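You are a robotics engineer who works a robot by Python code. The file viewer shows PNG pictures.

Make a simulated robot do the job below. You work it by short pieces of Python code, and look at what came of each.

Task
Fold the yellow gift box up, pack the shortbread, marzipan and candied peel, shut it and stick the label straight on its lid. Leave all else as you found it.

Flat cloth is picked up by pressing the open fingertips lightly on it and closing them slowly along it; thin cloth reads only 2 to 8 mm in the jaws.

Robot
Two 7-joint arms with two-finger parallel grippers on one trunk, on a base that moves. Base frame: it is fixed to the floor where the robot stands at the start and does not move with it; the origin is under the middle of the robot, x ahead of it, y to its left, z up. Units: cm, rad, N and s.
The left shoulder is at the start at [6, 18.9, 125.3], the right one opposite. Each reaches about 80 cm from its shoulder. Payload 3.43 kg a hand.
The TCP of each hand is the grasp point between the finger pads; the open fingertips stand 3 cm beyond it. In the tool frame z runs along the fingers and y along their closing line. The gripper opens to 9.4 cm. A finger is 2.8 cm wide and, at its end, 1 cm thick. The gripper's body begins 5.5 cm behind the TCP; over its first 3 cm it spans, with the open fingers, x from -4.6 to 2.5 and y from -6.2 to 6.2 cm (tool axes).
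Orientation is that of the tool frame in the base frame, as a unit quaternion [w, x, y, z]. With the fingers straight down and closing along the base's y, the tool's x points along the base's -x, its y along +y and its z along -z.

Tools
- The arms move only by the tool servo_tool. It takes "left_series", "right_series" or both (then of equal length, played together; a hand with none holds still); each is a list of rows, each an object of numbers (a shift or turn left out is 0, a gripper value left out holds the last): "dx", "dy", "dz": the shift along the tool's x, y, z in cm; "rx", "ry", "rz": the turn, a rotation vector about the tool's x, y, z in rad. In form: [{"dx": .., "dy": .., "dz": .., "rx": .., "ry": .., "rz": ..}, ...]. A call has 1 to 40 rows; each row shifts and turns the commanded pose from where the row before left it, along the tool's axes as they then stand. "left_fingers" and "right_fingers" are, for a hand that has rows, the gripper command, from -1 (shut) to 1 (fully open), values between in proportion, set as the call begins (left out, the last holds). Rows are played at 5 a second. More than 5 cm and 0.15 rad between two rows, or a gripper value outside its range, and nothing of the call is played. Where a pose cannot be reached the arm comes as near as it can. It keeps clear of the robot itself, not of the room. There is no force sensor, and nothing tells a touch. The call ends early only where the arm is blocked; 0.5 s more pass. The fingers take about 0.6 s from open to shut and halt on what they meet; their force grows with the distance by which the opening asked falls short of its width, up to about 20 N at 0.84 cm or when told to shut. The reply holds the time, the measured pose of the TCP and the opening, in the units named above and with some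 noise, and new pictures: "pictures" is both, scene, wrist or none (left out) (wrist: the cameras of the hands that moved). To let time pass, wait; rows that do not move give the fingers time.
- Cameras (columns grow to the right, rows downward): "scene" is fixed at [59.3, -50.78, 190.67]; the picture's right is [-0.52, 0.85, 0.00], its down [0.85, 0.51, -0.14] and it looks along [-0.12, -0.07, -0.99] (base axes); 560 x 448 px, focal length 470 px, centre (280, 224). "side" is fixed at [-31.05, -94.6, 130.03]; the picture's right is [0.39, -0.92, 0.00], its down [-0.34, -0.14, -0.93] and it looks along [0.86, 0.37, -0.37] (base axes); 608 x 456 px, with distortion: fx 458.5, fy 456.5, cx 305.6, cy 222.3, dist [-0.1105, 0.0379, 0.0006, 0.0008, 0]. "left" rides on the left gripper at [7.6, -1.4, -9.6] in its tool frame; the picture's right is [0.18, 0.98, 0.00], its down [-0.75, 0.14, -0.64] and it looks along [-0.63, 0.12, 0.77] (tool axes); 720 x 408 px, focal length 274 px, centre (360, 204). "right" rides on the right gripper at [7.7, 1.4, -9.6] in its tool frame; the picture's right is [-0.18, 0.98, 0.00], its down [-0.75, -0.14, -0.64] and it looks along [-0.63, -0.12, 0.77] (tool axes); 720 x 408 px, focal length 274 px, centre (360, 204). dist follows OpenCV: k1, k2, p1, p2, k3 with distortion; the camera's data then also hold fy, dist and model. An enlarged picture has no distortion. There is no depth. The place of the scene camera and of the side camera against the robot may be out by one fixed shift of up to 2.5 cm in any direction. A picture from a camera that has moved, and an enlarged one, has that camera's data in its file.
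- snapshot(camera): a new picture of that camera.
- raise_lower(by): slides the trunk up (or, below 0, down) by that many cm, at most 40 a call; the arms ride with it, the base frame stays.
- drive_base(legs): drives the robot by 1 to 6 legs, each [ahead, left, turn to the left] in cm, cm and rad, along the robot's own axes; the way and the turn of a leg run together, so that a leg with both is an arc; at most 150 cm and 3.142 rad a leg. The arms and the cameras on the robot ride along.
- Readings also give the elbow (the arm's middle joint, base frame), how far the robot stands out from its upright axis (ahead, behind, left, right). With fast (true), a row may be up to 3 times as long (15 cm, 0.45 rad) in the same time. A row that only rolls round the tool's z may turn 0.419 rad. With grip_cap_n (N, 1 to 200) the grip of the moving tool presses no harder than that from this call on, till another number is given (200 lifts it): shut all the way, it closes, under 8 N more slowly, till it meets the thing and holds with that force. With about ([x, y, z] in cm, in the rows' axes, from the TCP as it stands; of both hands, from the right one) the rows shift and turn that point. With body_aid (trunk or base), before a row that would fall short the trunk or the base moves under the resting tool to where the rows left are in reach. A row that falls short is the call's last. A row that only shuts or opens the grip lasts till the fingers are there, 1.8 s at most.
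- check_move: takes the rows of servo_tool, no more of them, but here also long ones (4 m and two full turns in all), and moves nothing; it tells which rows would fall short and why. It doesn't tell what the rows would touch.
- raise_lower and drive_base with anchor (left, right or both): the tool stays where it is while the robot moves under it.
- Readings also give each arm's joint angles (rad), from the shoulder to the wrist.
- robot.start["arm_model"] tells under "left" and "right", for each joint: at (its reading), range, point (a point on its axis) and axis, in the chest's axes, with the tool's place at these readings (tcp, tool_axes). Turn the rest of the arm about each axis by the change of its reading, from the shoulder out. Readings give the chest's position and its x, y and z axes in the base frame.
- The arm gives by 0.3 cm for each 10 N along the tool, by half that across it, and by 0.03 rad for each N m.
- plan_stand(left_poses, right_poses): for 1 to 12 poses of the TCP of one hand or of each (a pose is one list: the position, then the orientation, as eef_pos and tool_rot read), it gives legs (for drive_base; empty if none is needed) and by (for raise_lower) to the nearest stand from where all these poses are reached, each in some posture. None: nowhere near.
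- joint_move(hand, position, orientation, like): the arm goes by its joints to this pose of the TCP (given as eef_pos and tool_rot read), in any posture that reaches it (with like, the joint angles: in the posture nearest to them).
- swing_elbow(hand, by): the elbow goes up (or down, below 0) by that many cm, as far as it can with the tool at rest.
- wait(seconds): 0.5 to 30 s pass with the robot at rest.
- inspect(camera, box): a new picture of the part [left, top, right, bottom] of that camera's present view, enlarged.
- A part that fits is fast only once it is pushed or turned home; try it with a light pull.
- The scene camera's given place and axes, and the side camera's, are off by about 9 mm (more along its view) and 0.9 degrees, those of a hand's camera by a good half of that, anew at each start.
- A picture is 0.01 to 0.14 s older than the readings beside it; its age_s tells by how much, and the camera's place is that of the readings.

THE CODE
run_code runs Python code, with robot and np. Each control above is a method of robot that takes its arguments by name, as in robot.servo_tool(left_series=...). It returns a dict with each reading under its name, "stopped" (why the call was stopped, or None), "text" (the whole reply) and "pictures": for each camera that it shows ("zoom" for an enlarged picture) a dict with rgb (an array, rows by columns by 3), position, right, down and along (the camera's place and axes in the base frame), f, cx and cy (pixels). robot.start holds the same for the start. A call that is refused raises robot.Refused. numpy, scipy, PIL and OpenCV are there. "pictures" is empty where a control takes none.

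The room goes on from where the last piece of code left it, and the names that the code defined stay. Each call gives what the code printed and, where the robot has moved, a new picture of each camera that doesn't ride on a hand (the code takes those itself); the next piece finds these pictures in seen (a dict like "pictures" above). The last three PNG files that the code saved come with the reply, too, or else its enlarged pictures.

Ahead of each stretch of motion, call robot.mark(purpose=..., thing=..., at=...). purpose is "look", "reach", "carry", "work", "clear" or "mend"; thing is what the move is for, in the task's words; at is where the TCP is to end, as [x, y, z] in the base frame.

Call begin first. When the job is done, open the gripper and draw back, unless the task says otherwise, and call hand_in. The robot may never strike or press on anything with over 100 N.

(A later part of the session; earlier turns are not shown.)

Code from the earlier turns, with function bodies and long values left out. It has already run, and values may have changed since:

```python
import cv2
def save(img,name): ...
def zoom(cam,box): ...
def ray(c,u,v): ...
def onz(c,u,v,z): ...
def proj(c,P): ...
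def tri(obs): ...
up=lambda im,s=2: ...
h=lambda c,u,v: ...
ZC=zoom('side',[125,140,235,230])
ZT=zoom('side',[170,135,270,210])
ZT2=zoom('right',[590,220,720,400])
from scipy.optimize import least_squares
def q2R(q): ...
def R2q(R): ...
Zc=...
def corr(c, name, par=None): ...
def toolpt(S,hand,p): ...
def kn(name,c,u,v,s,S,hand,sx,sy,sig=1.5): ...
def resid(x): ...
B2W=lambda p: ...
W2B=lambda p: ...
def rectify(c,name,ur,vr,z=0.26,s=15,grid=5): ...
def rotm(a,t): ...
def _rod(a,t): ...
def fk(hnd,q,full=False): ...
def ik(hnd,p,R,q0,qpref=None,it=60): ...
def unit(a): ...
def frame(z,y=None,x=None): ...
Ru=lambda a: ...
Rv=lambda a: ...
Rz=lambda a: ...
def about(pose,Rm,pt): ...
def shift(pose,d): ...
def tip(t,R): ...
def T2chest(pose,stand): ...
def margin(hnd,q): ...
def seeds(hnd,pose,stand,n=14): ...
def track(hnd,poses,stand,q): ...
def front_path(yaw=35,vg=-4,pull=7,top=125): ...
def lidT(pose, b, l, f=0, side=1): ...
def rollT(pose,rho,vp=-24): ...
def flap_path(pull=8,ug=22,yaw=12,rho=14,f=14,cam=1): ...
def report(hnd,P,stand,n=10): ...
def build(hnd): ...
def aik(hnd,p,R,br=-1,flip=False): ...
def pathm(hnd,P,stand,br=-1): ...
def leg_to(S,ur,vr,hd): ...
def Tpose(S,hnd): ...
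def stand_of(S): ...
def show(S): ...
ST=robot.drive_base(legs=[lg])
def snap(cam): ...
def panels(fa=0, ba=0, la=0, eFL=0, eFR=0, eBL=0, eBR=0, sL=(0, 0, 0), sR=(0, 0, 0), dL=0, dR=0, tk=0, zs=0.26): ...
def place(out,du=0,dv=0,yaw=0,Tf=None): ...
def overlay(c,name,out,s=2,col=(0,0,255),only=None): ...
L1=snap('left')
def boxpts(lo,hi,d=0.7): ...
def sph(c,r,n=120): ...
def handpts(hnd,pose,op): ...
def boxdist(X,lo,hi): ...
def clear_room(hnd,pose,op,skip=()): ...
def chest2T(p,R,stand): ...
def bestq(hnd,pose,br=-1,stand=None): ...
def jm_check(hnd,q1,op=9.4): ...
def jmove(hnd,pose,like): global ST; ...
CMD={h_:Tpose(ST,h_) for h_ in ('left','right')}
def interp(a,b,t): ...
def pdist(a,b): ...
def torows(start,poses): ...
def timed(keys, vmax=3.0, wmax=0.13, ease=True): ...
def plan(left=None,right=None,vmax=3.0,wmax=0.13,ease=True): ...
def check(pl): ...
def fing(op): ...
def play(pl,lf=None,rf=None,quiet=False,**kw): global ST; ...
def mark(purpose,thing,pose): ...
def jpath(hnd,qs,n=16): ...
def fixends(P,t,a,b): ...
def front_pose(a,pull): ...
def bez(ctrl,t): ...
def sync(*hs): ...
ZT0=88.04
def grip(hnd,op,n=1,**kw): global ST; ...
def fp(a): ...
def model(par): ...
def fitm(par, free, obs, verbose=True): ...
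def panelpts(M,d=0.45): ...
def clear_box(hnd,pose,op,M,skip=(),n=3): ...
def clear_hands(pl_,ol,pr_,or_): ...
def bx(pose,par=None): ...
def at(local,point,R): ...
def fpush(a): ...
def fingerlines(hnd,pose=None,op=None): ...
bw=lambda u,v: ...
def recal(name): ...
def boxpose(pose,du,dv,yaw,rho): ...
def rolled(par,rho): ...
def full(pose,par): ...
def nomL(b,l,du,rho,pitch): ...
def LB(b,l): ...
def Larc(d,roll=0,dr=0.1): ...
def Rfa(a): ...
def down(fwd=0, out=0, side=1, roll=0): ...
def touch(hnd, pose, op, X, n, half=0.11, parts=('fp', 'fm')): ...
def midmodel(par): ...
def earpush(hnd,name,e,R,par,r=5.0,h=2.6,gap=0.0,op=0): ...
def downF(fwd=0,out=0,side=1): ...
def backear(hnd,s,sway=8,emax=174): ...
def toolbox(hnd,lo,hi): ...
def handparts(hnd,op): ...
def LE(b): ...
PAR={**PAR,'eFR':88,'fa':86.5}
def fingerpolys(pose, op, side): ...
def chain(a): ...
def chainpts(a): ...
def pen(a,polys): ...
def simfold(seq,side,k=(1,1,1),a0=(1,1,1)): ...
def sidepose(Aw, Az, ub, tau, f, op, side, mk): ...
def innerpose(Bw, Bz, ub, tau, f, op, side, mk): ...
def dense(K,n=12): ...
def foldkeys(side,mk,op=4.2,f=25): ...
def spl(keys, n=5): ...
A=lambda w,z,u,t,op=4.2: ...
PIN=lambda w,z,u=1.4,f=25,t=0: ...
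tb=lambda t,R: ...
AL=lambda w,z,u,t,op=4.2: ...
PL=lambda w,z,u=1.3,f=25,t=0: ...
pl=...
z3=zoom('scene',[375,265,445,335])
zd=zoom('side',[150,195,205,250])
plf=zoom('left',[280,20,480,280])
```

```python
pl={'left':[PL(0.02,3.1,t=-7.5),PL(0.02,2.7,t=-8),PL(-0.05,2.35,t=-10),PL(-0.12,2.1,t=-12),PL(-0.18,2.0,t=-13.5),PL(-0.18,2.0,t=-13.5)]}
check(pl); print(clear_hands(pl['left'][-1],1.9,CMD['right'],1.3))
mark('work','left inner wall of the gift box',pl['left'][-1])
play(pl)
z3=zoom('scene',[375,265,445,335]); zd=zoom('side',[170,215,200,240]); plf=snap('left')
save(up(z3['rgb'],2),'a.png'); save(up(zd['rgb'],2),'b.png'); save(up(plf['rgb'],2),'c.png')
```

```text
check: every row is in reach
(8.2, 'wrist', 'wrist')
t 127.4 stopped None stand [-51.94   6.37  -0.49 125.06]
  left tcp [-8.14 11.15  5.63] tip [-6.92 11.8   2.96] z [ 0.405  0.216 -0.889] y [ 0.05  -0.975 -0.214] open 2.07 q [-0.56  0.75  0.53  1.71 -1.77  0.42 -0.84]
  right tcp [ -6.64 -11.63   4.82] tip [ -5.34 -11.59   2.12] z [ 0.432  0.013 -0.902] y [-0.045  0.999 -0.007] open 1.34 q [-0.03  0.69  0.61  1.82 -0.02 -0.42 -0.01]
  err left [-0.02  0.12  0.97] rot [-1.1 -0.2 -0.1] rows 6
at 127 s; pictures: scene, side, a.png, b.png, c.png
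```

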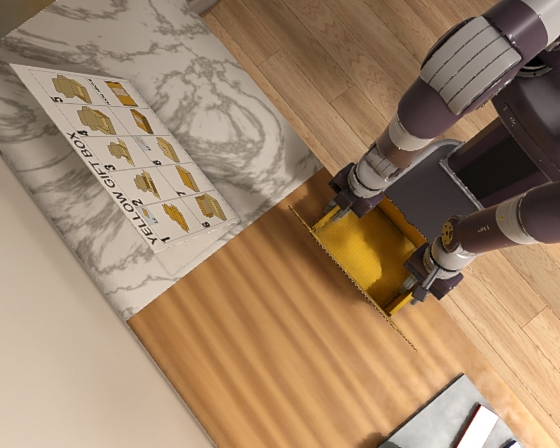

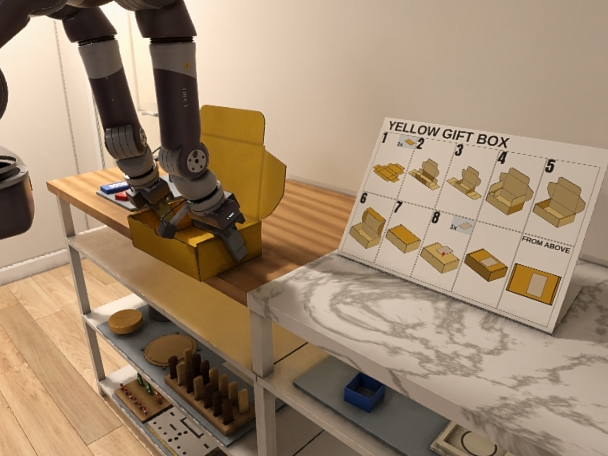

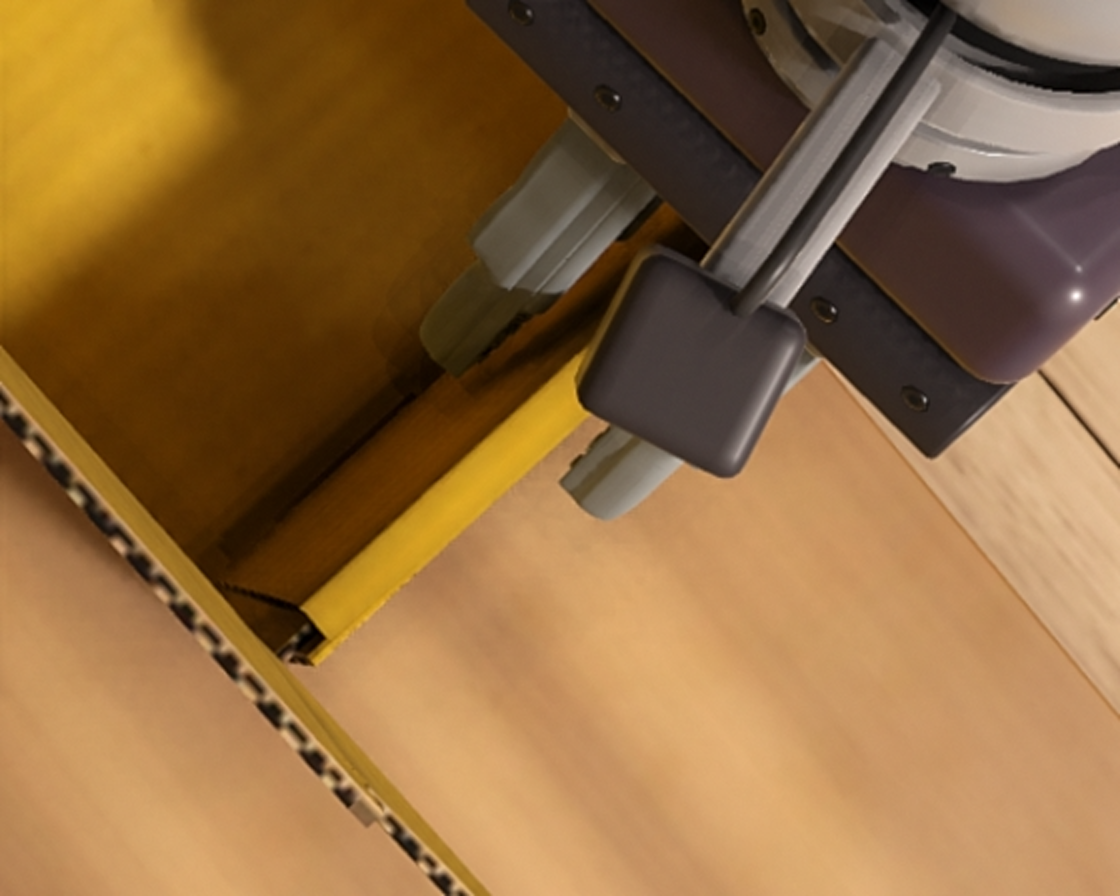

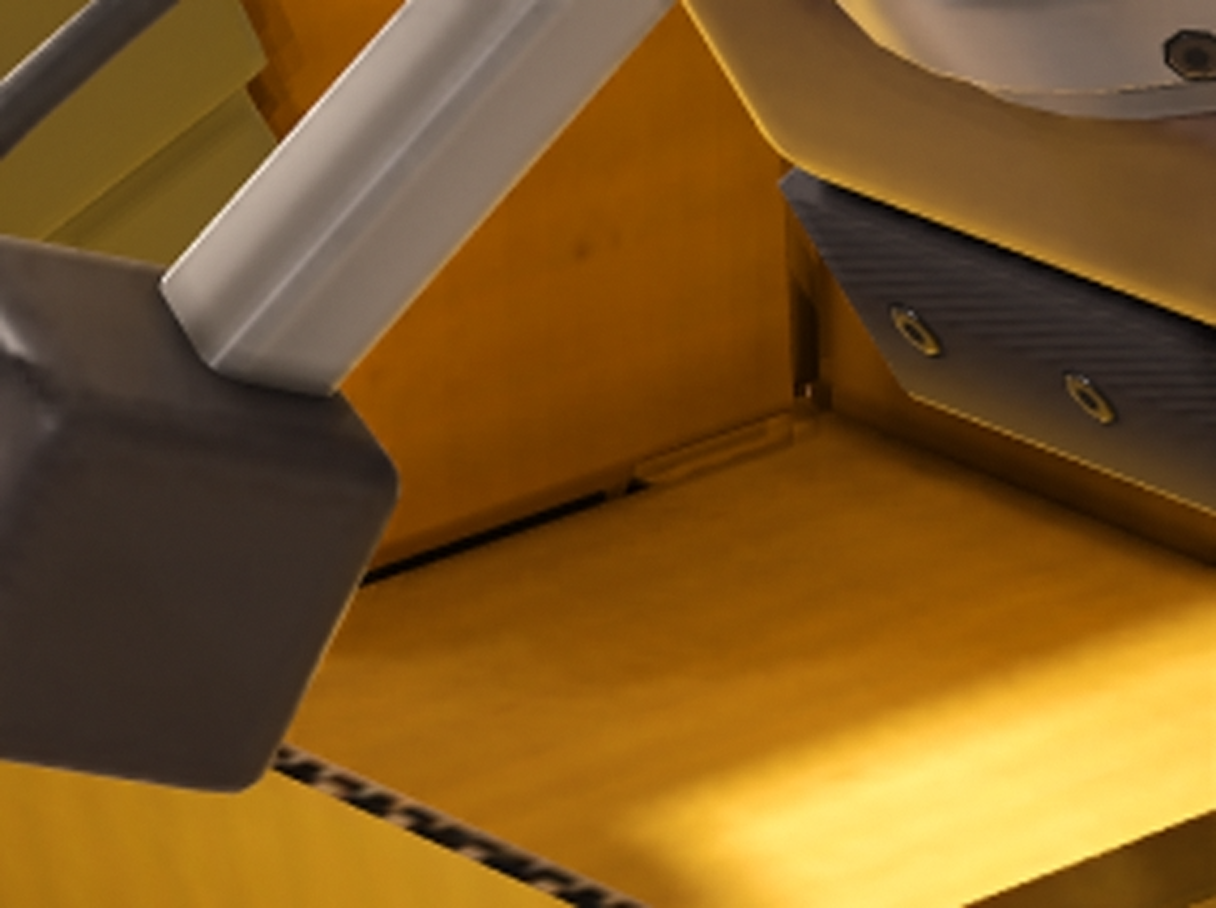

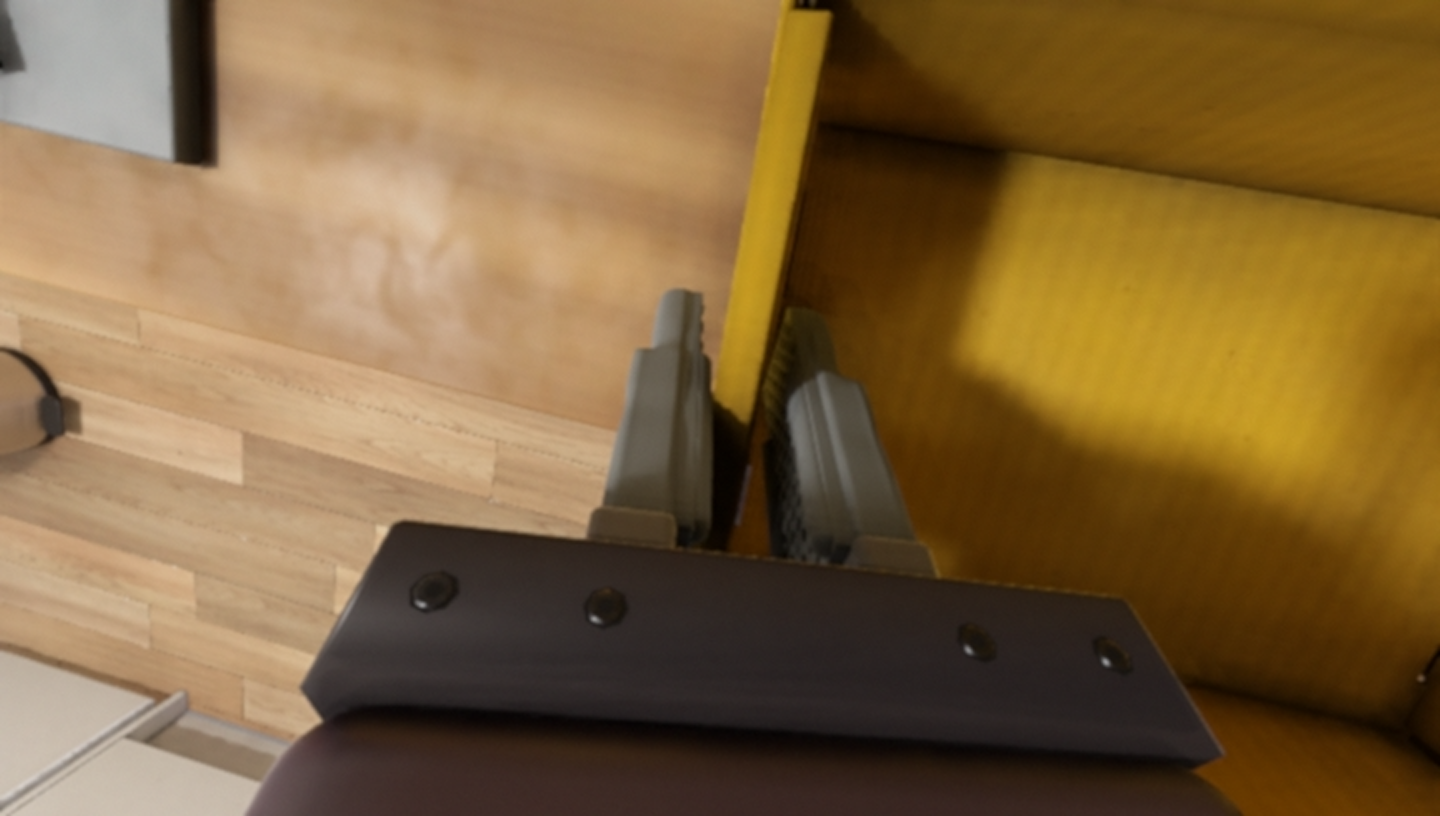

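```python
pl={'left':[PL(-0.25,2.65,t=-12.5),PL(-0.27,2.9,t=-12.5),PL(-0.22,3.1,t=-11),PL(-0.05,3.7,t=-7),PL(0.15,4.6,t=-3.5),PL(0.28,5.2,t=-1)]}
mark('clear','left side wall of the gift box',pl['left'][-1])
play(pl,lf=4.5)
z3=zoom('scene',[375,265,445,335]); zd=zoom('side',[170,215,200,240]); plf=snap('left')
save(up(z3['rgb'],2),'a.png'); save(up(zd['rgb'],2),'b.png'); save(up(plf['rgb'],2),'c.png')
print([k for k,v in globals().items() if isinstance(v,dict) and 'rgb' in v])
```

```text
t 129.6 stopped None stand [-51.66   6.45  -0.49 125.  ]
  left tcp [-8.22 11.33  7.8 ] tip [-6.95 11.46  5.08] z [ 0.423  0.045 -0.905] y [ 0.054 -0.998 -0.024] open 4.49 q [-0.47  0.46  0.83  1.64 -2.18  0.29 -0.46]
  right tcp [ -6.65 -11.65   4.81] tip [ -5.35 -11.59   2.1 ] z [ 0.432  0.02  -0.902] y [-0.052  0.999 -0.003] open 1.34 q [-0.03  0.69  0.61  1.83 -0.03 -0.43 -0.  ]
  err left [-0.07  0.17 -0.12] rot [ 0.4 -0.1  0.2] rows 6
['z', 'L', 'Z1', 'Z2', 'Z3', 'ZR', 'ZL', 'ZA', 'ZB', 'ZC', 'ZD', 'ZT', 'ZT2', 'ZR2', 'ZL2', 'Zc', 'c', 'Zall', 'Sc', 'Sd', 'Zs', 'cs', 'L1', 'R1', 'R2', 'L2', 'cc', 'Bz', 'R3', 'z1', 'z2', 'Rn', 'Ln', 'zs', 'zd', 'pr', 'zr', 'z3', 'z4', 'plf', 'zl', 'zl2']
at 130 s; pictures: scene, side, a.png, b.png, c.png
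```

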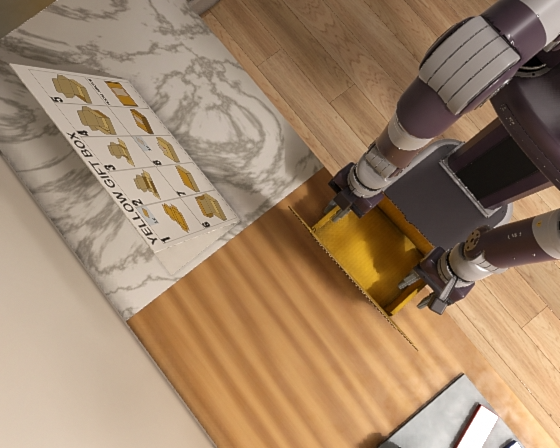

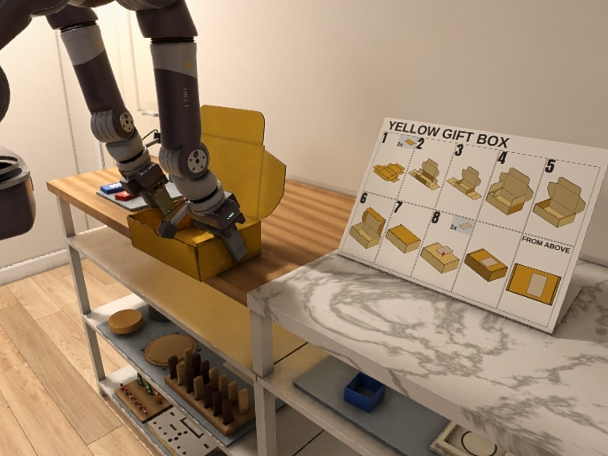

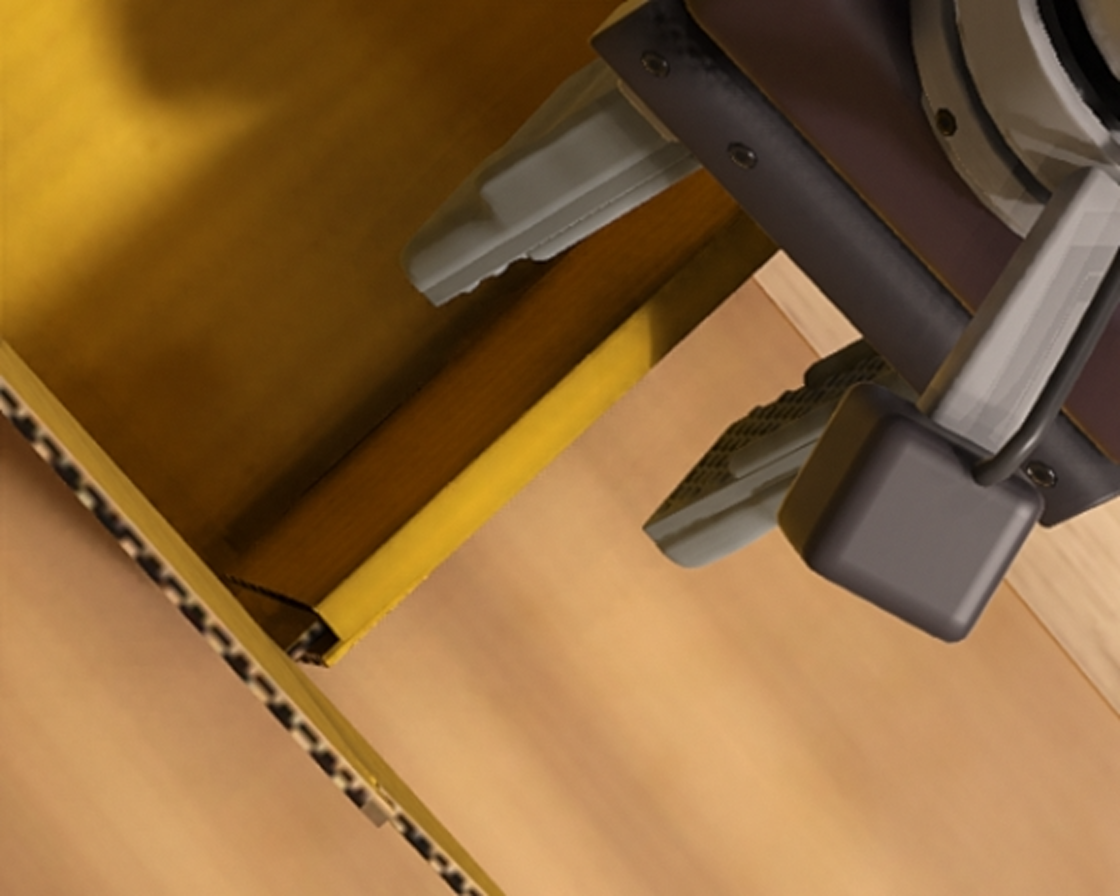

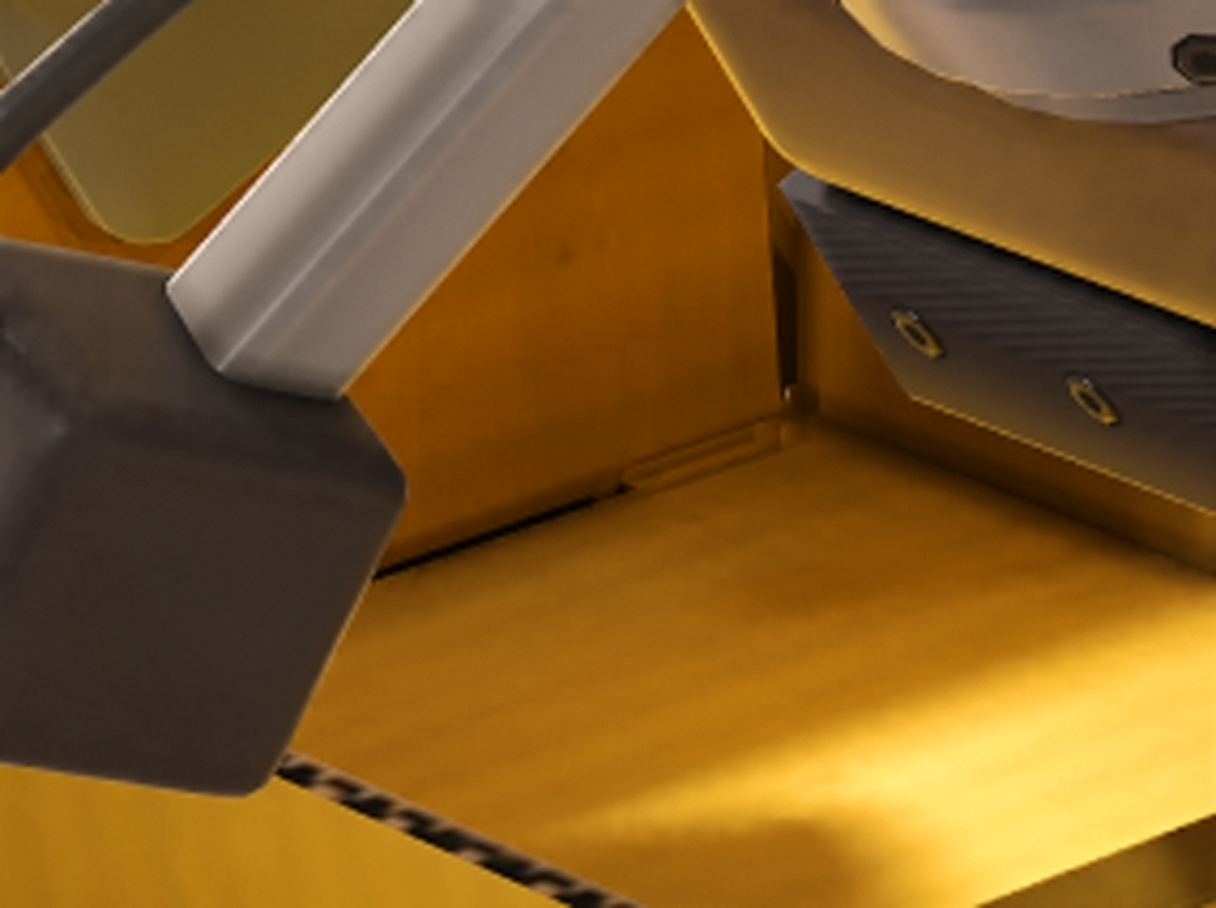

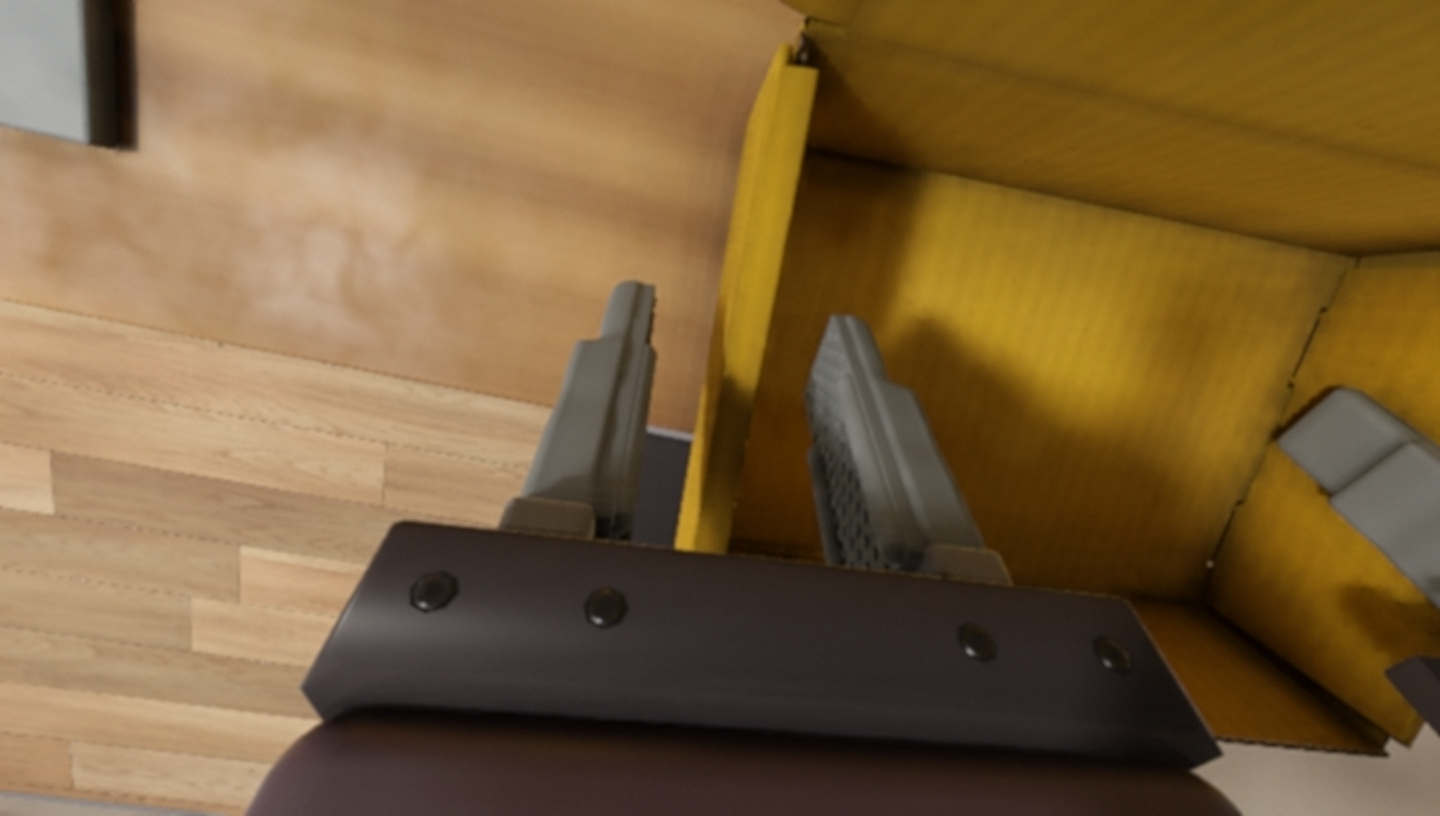

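```python
names=['L','Z1','Z2','Z3','ZL','ZA','ZB','ZC','ZD','ZT','ZT2','ZL2','Zc','Zall','L1','L2','Ln','R1','R2','R3','Rn','z1','Sd','Sc']
tiles=[]
for n in names:
    c_=globals()[n]; im=cv2.resize(np.asarray(c_['rgb']),(360,230)).copy(); cv2.putText(im,n,(5,20),0,0.7,(255,0,0),2); tiles.append(im)
    print(n,W2B(c_['position']).round(1),round(c_['f']),end=' | ')
save(np.vstack([np.hstack(tiles[i:i+4]) for i in range(0,24,4)]),'a.png')
```

```text
L [-22.8  26.9  24.4] 274 | Z1 [ 15.9  -4.3 102.6] 1646 | Z2 [ 15.9  -4.3 102.6] 1405 | Z3 [-54.8 -75.6  42. ] 1140 | ZL [-22.8  26.9  24.4] 508 | ZA [ 15.9  -4.3 102.6] 2634 | ZB [ 15.9  -4.3 102.6] 3512 | ZC [-54.8 -75.6  42. ] 2256 | ZD [-54.8 -75.6  42. ] 3031 | ZT [-54.8 -75.6  42. ] 2720 | ZT2 [-30.8 -21.5  30.5] 620 | ZL2 [-22.8  26.9  24.4] 657 | Zc [-22.8  26.9  24.4] 657 | Zall [ 15.9  -4.3 102.6] 753 | L1 [-18.8  -2.7  24.4] 274 | L2 [17.1 31.4 18.8] 274 | Ln [-2.1 13.1 15.6] 274 | R1 [-42.5 -45.5  30.4] 274 | R2 [-18.4 -17.4  -1.3] 274 | R3 [-12.2 -17.3  11.7] 274 | Rn [-14.6 -20.3  12.2] 274 | z1 [-54.8 -75.6  42. ] 3412 | Sd [-54.8 -75.6  42. ] 458 | Sc [ 15.9  -4.3 102.6] 470 |
at 130 s; pictures: a.png
```

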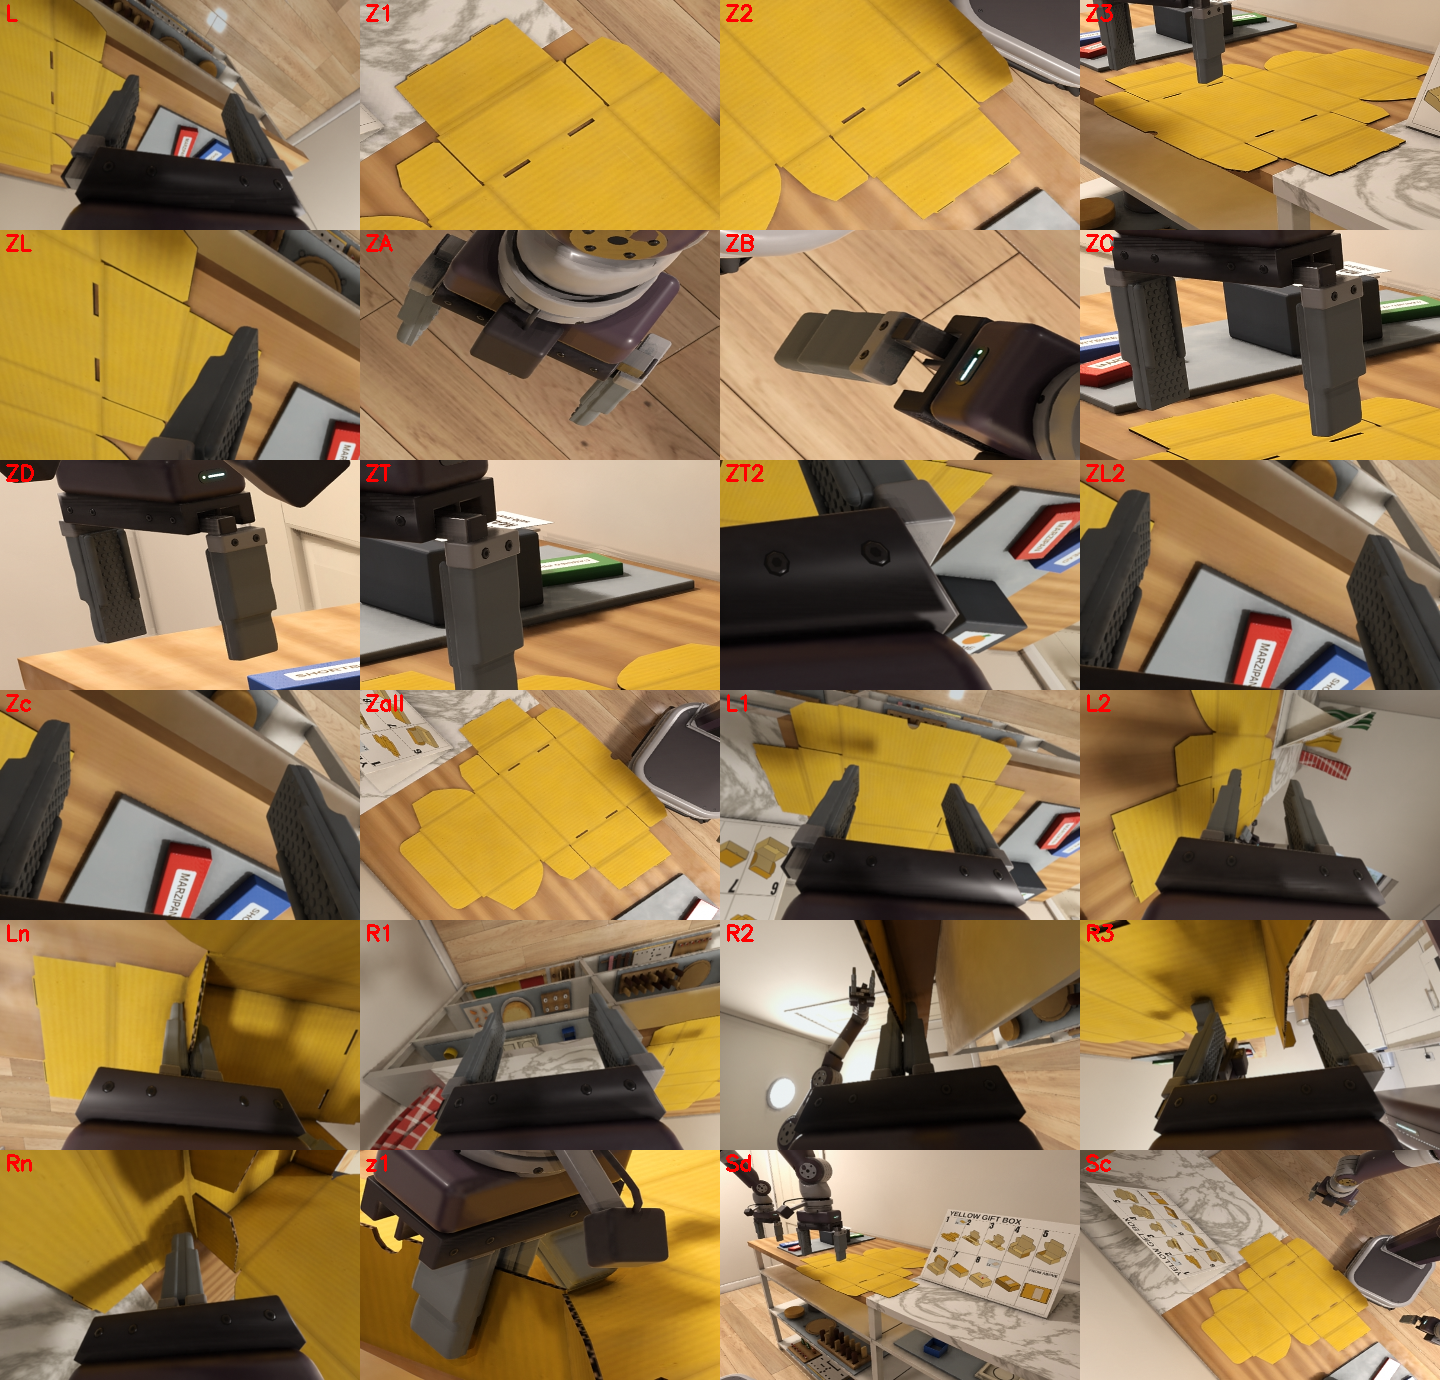

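```python
zt=zoom('scene',[420,368,520,448])
save(up(zt['rgb'],2),'a.png'); save(np.vstack([up(ZT['rgb'],2)[100:600],up(ZC['rgb'],2)[180:680]]),'b.png'); save(up(ZT2['rgb'],2),'c.png')
```

```text
at 130 s; pictures: a.png, b.png, c.png
```

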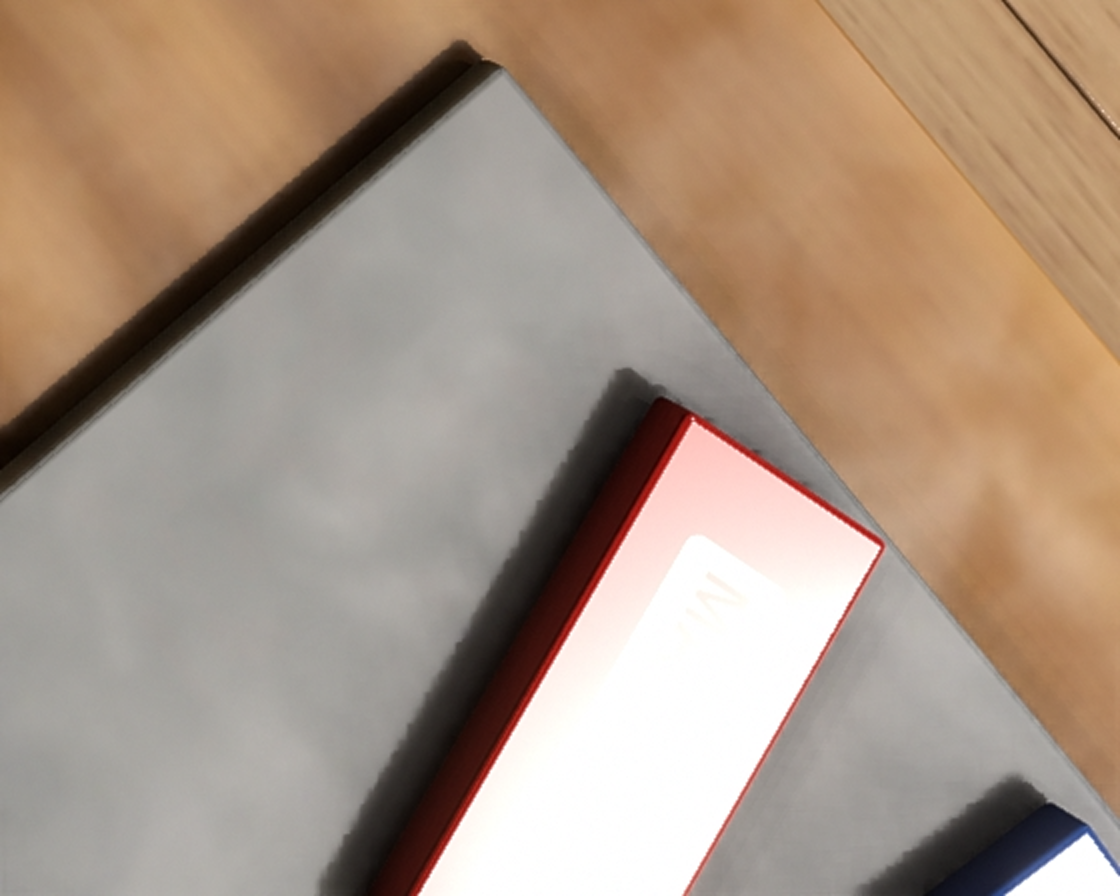

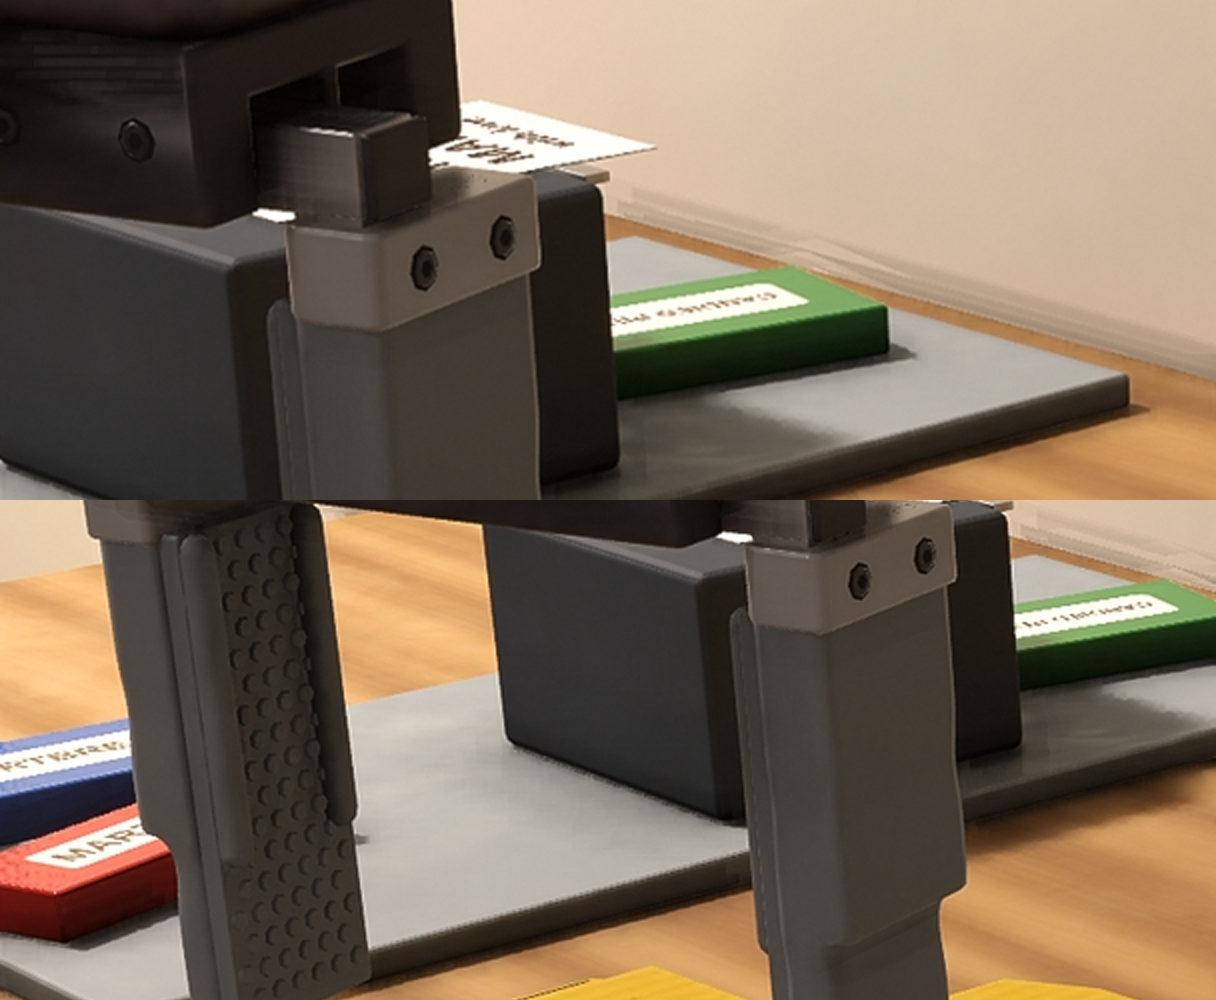

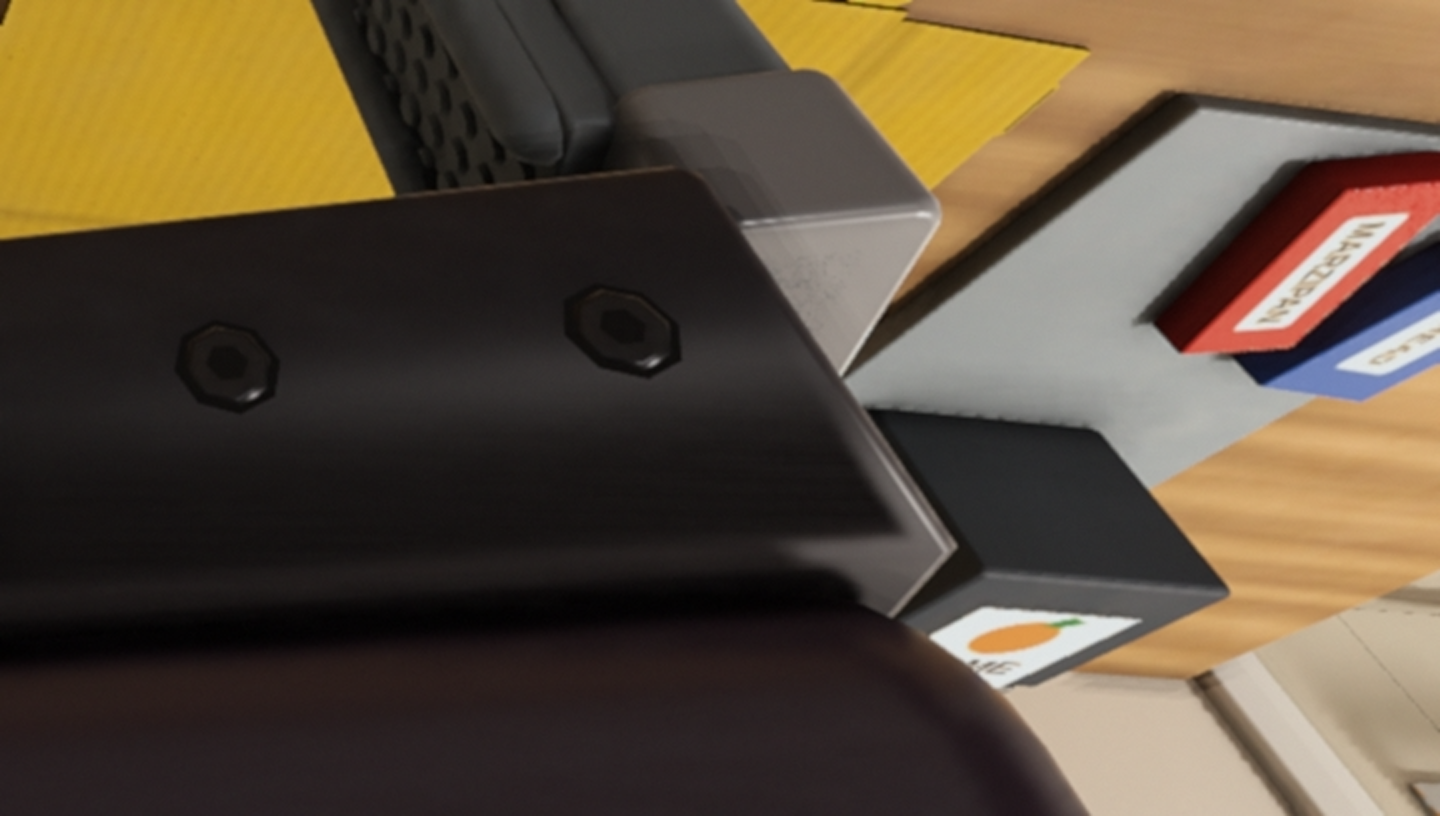

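```python
zd2=zoom('side',[92,165,152,210])
ims=[rectify(c_,n,(-10,15),(30,58),z=3.0,s=22,grid=5) for c_,n in ((zt,'scene'),(Zc,'left'),(L1,'left'),(ZT2,'right'))]
save(np.vstack([np.hstack(ims[:2]),np.hstack(ims[2:])]),'a.png'); save(up(zd2['rgb'],2),'b.png')
```

```text
at 130 s; pictures: a.png, b.png
```

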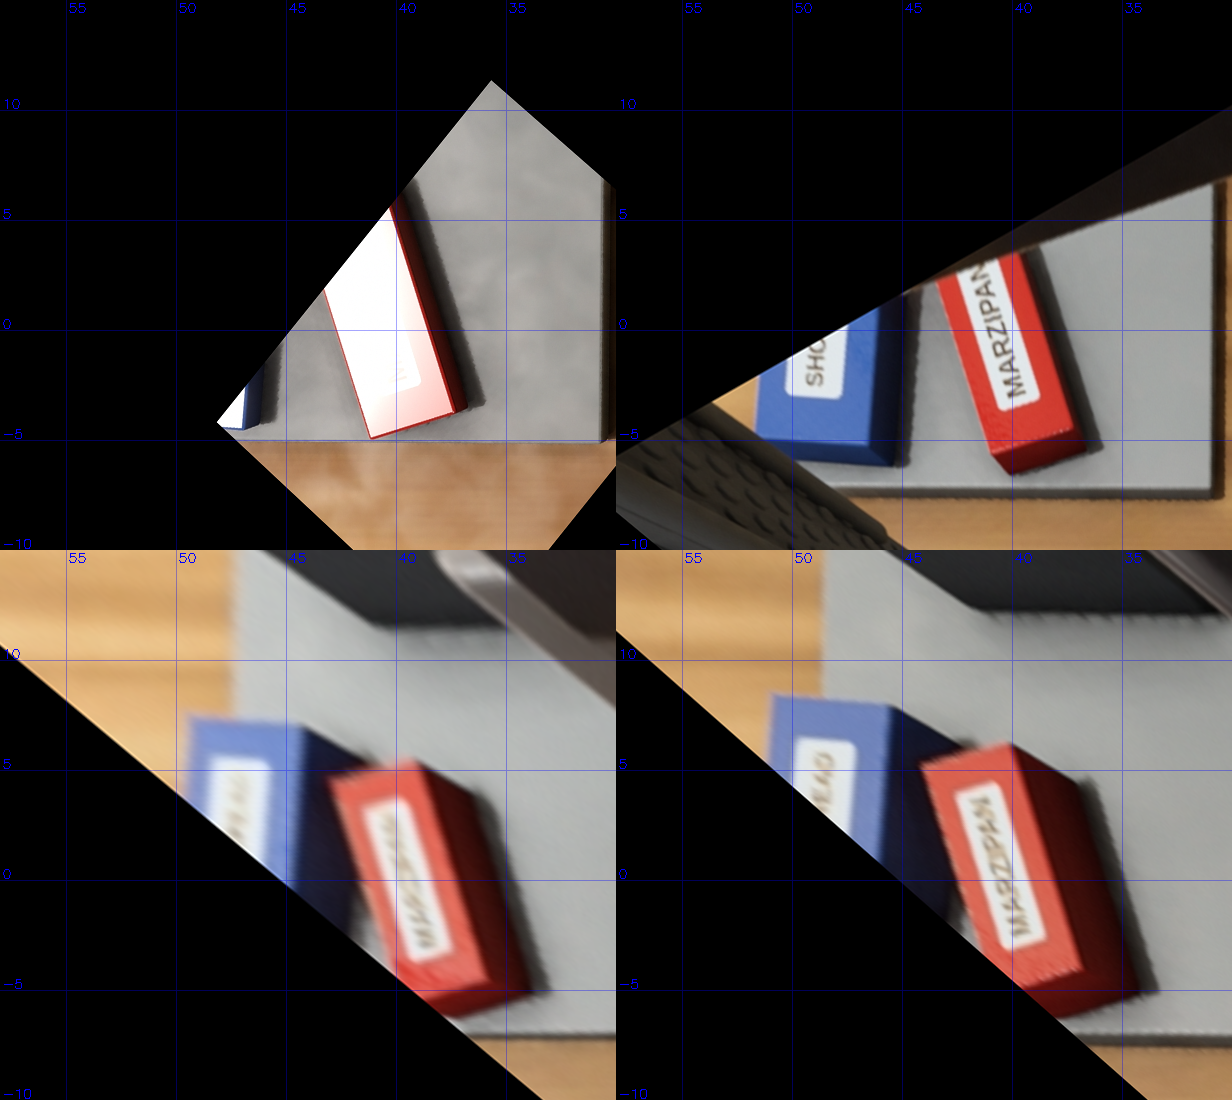

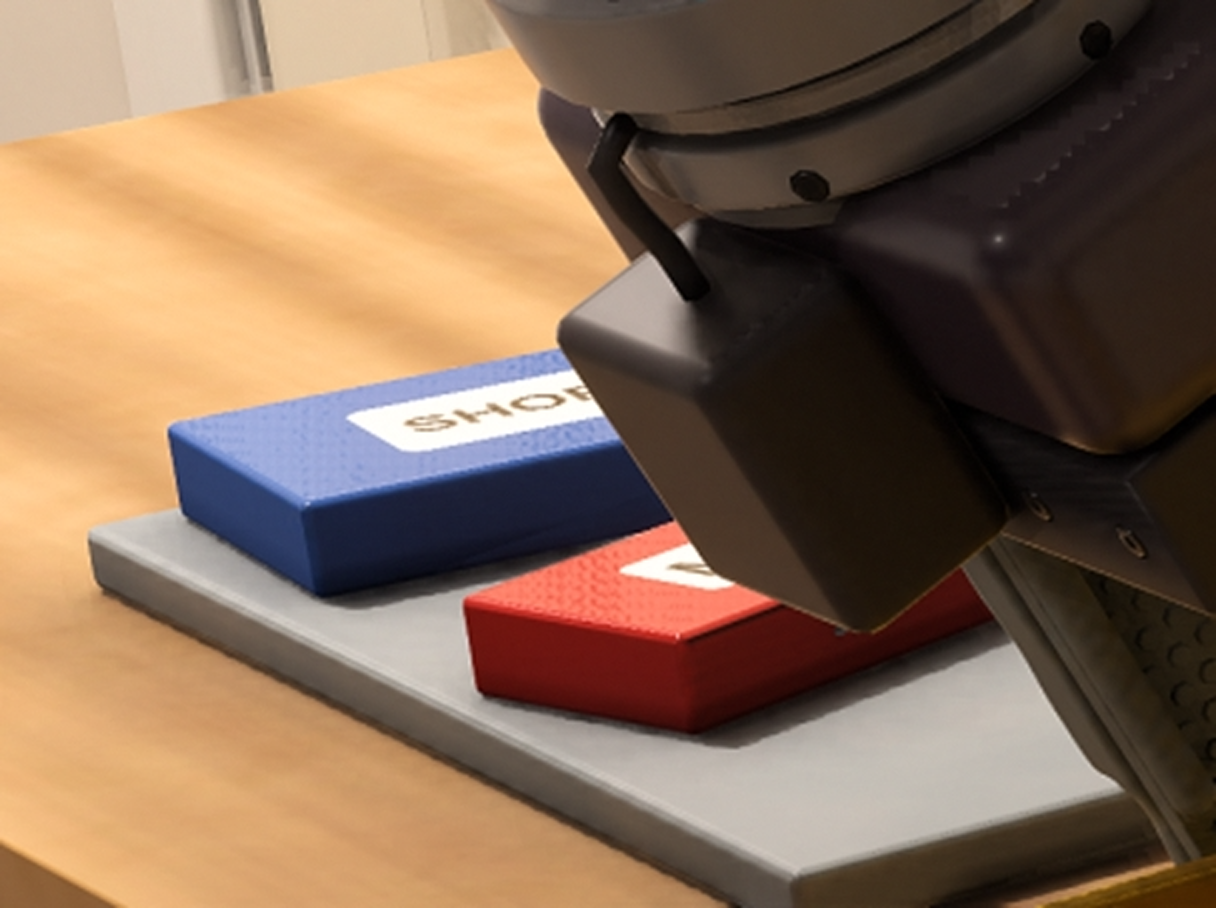

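```python
def T3(*o):
    P,r=tri([(corr(c_,n),u/2,v/2) for n,c_,u,v in o]); return W2B(P).round(2),np.round(r,2)
def Z3p(n,c_,u,v,z): return W2B(onz(corr(c_,n),u/2,v/2,ZT0+z)).round(2)
print('marz FR top',T3(('scene',zt,692,416),('side',zd2,683,640)))
print('marz FL top',T3(('scene',zt,884,545),('side',zd2,466,601)))
print('marz FR bot',T3(('scene',zt,660,398),('side',zd2,692,732)))
print('short FR top',T3(('scene',zt,1088,826),('side',zd2,304,504)))
print('short FR bot',T3(('scene',zt,1052,803),('side',zd2,320,596)))
print('tray',T3(('scene',zt,503,67),('side',zd2,797,875)))
for z_ in (2.9,3.0): print('short FL',Z3p('side',zd2,169,428,z_),'right edge',Z3p('side',zd2,625,447,z_),'marz edge',Z3p('scene',zt,418,895,z_))
for z_ in (1.0,1.1): print('peel bottom',Z3p('side',ZT,888,450,z_),Z3p('side',ZT,618,498,z_),'tray far',Z3p('side',ZT,1129,475,z_),Z3p('side',ZT,635,337,z_),'disp',Z3p('side',ZT,618,568,z_),Z3p('side',ZC,508,742-500+180,z_),Z3p('side',ZC,722,818-500+180,z_),Z3p('side',ZC,1020,745-500+180,z_))
for z_ in (2.6,2.8,3.0): print('peel top',z_,Z3p('side',ZT,886,408,z_),Z3p('side',ZT,790,366,z_),Z3p('side',ZT,615,450,z_))
print('disp front top corners',T3(('side',ZT,232,366),('right',ZT2,985,572)),T3(('side',ZC,487,533-500+180),('right',ZT2,1228,592)))
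print('label near right corner',T3(('side',ZT,252,314),('right',ZT2,988,606)))
```

```text
marz FR top (array([-3.84, 37.64,  2.35]), array([0.01, 0.01]))
marz FL top (array([-5.06, 41.48,  2.34]), array([0.01, 0.01]))
marz FR bot (array([-3.88, 37.64,  1.01]), array([0.02, 0.02]))
short FR top (array([-4.66, 47.28,  2.4 ]), array([0.02, 0.02]))
short FR bot (array([-4.67, 47.31,  1.01]), array([0., 0.]))
tray (array([-5.57, 31.5 ,  0.89]), array([0., 0.]))
short FL [-5.01 50.75  2.9 ] right edge [-0.91 44.98  2.9 ] marz edge [ 5.56 40.38  2.9 ]
short FL [-5.14 50.42  3.  ] right edge [-1.06 44.67  3.  ] marz edge [ 5.57 40.34  3.  ]
peel bottom [36.68 37.09  1.  ] [28.75 38.66  1.  ] tray far [39.47 30.41  1.  ] [39.62 52.09  1.  ] disp [24.79 33.48  1.  ] [14.41 45.44  1.  ] [14.47 34.08  1.  ] [24.92 33.68  1.  ]
peel bottom [36.45 36.8   1.1 ] [28.54 38.37  1.1 ] tray far [39.24 30.15  1.1 ] [39.38 51.77  1.1 ] disp [24.59 33.2   1.1 ] [14.24 45.13  1.1 ] [14.3 33.8  1.1] [24.72 33.4   1.1 ]
peel top 2.6 [35.68 35.85  2.6 ] [36.75 41.24  2.6 ] [28.13 37.79  2.6 ]
peel top 2.8 [35.21 35.27  2.8 ] [36.27 40.63  2.8 ] [27.69 37.2   2.8 ]
peel top 3.0 [34.74 34.69  3.  ] [35.79 40.02  3.  ] [27.26 36.61  3.  ]
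disp front top corners (array([14.17, 33.36,  8.5 ]), array([0.2, 0.2])) (array([14.94, 45.79,  7.9 ]), array([0.51, 0.51]))
label near right corner (array([14.24, 32.45,  9.87]), array([0.17, 0.17]))
at 130 s; pictures: none, as the robot has not moved
```

```python
def pj(n,c_,X): return proj(corr(c_,n),B2W(np.asarray(X,float)))[0]*2
def res(x):
    u0,u1,v0,v1,zt_,ul,zl_,w,un,zn=x; vc=(v0+v1)/2; r=[]
    for n,c_,X,px in (('side',ZC,[u0,v1,0.95],(508,422)),('side',ZC,[u0,v0,0.95],(722,500)),('side',ZC,[u1,v0,0.95],(1021,427)),('side',ZT,[u1,v0,0.95],(619,570)),('side',ZT,[u0,v0,zt_],(232,362)),('side',ZT,[u1,v0,zt_],(601,283)),
                      ('side',ZT,[ul,vc-w/2,zl_],(655,247)),('side',ZT,[ul,vc+w/2,zl_],(472,201)),('side',ZT,[un,vc-w/2,zn],(280,322))):
        r+=list(pj(n,c_,X)-px)
    return r
s=least_squares(res,[14.4,25,33.8,45.4,8.2,27,9,7,16,8.3]); print(s.x.round(2),np.round(s.fun))
for z_ in (8.2,8.4): print([Z3p('right',ZT2,u,v,z_) for u,v in ((988,606),(1141,619),(985,575),(1226,594))])
save(up(ZT['rgb'],4)[300:760,400:1500],'a.png')
print({k:v for k,v in ST.items() if k not in('pictures','text')})
```

```text
[14.32 25.02 33.73 45.35  8.3  28.24  8.32  7.8  16.97  8.45] [-1.  3.  2.  3.  1. -1.  0. -4.  0.  0. -2. -0. -0.  0.  0. -1.  0. -0.]
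[array([18.34, 37.27,  8.2 ]), array([18.59, 44.99,  8.2 ]), array([15.52, 34.79,  8.2 ]), array([15.7 , 46.38,  8.2 ])]
[array([17.9 , 36.74,  8.4 ]), array([18.15, 44.39,  8.4 ]), array([15.1 , 34.28,  8.4 ]), array([15.28, 45.77,  8.4 ])]
{'stopped': None, 'clock': 129.6, 'left_eef_pos': [41.78, -28.05, 95.84], 'left_tool_rot': [0.019, 0.966, -0.141, 0.217], 'left_opening': 4.49, 'left_joint angles': [-0.466, 0.457, 0.833, 1.644, -2.185, 0.288, -0.457], 'left_elbow': [26.79, -19.39, 140.58], 'right_eef_pos': [35.63, -50.24, 92.85], 'right_tool_rot': [0.219, 0.139, 0.965, -0.033], 'right_opening': 1.34, 'right_joint angles': [-0.026, 0.686, 0.607, 1.827, -0.028, -0.428, -0.005], 'right_elbow': [23.27, -46.39, 138.31], "left joints allow a turn about the tool's z of": [2.793, -4.712], 'trunk travel left (down, up)': [-82.3, 16.7], 'robot x, y, heading': [-1.16, -18.21, -0.348], 'stands out': [48.2, 26.5, 27.6, 26.2], 'chest position': [-0.81, -18.21, 125.0], 'chest axes': [[0.9403, -0.3405, -0.0011], [0.3405, 0.9403, 0.0003], [0.0009, -0.0006, 1.0]]}
at 130 s; pictures: a.png
```

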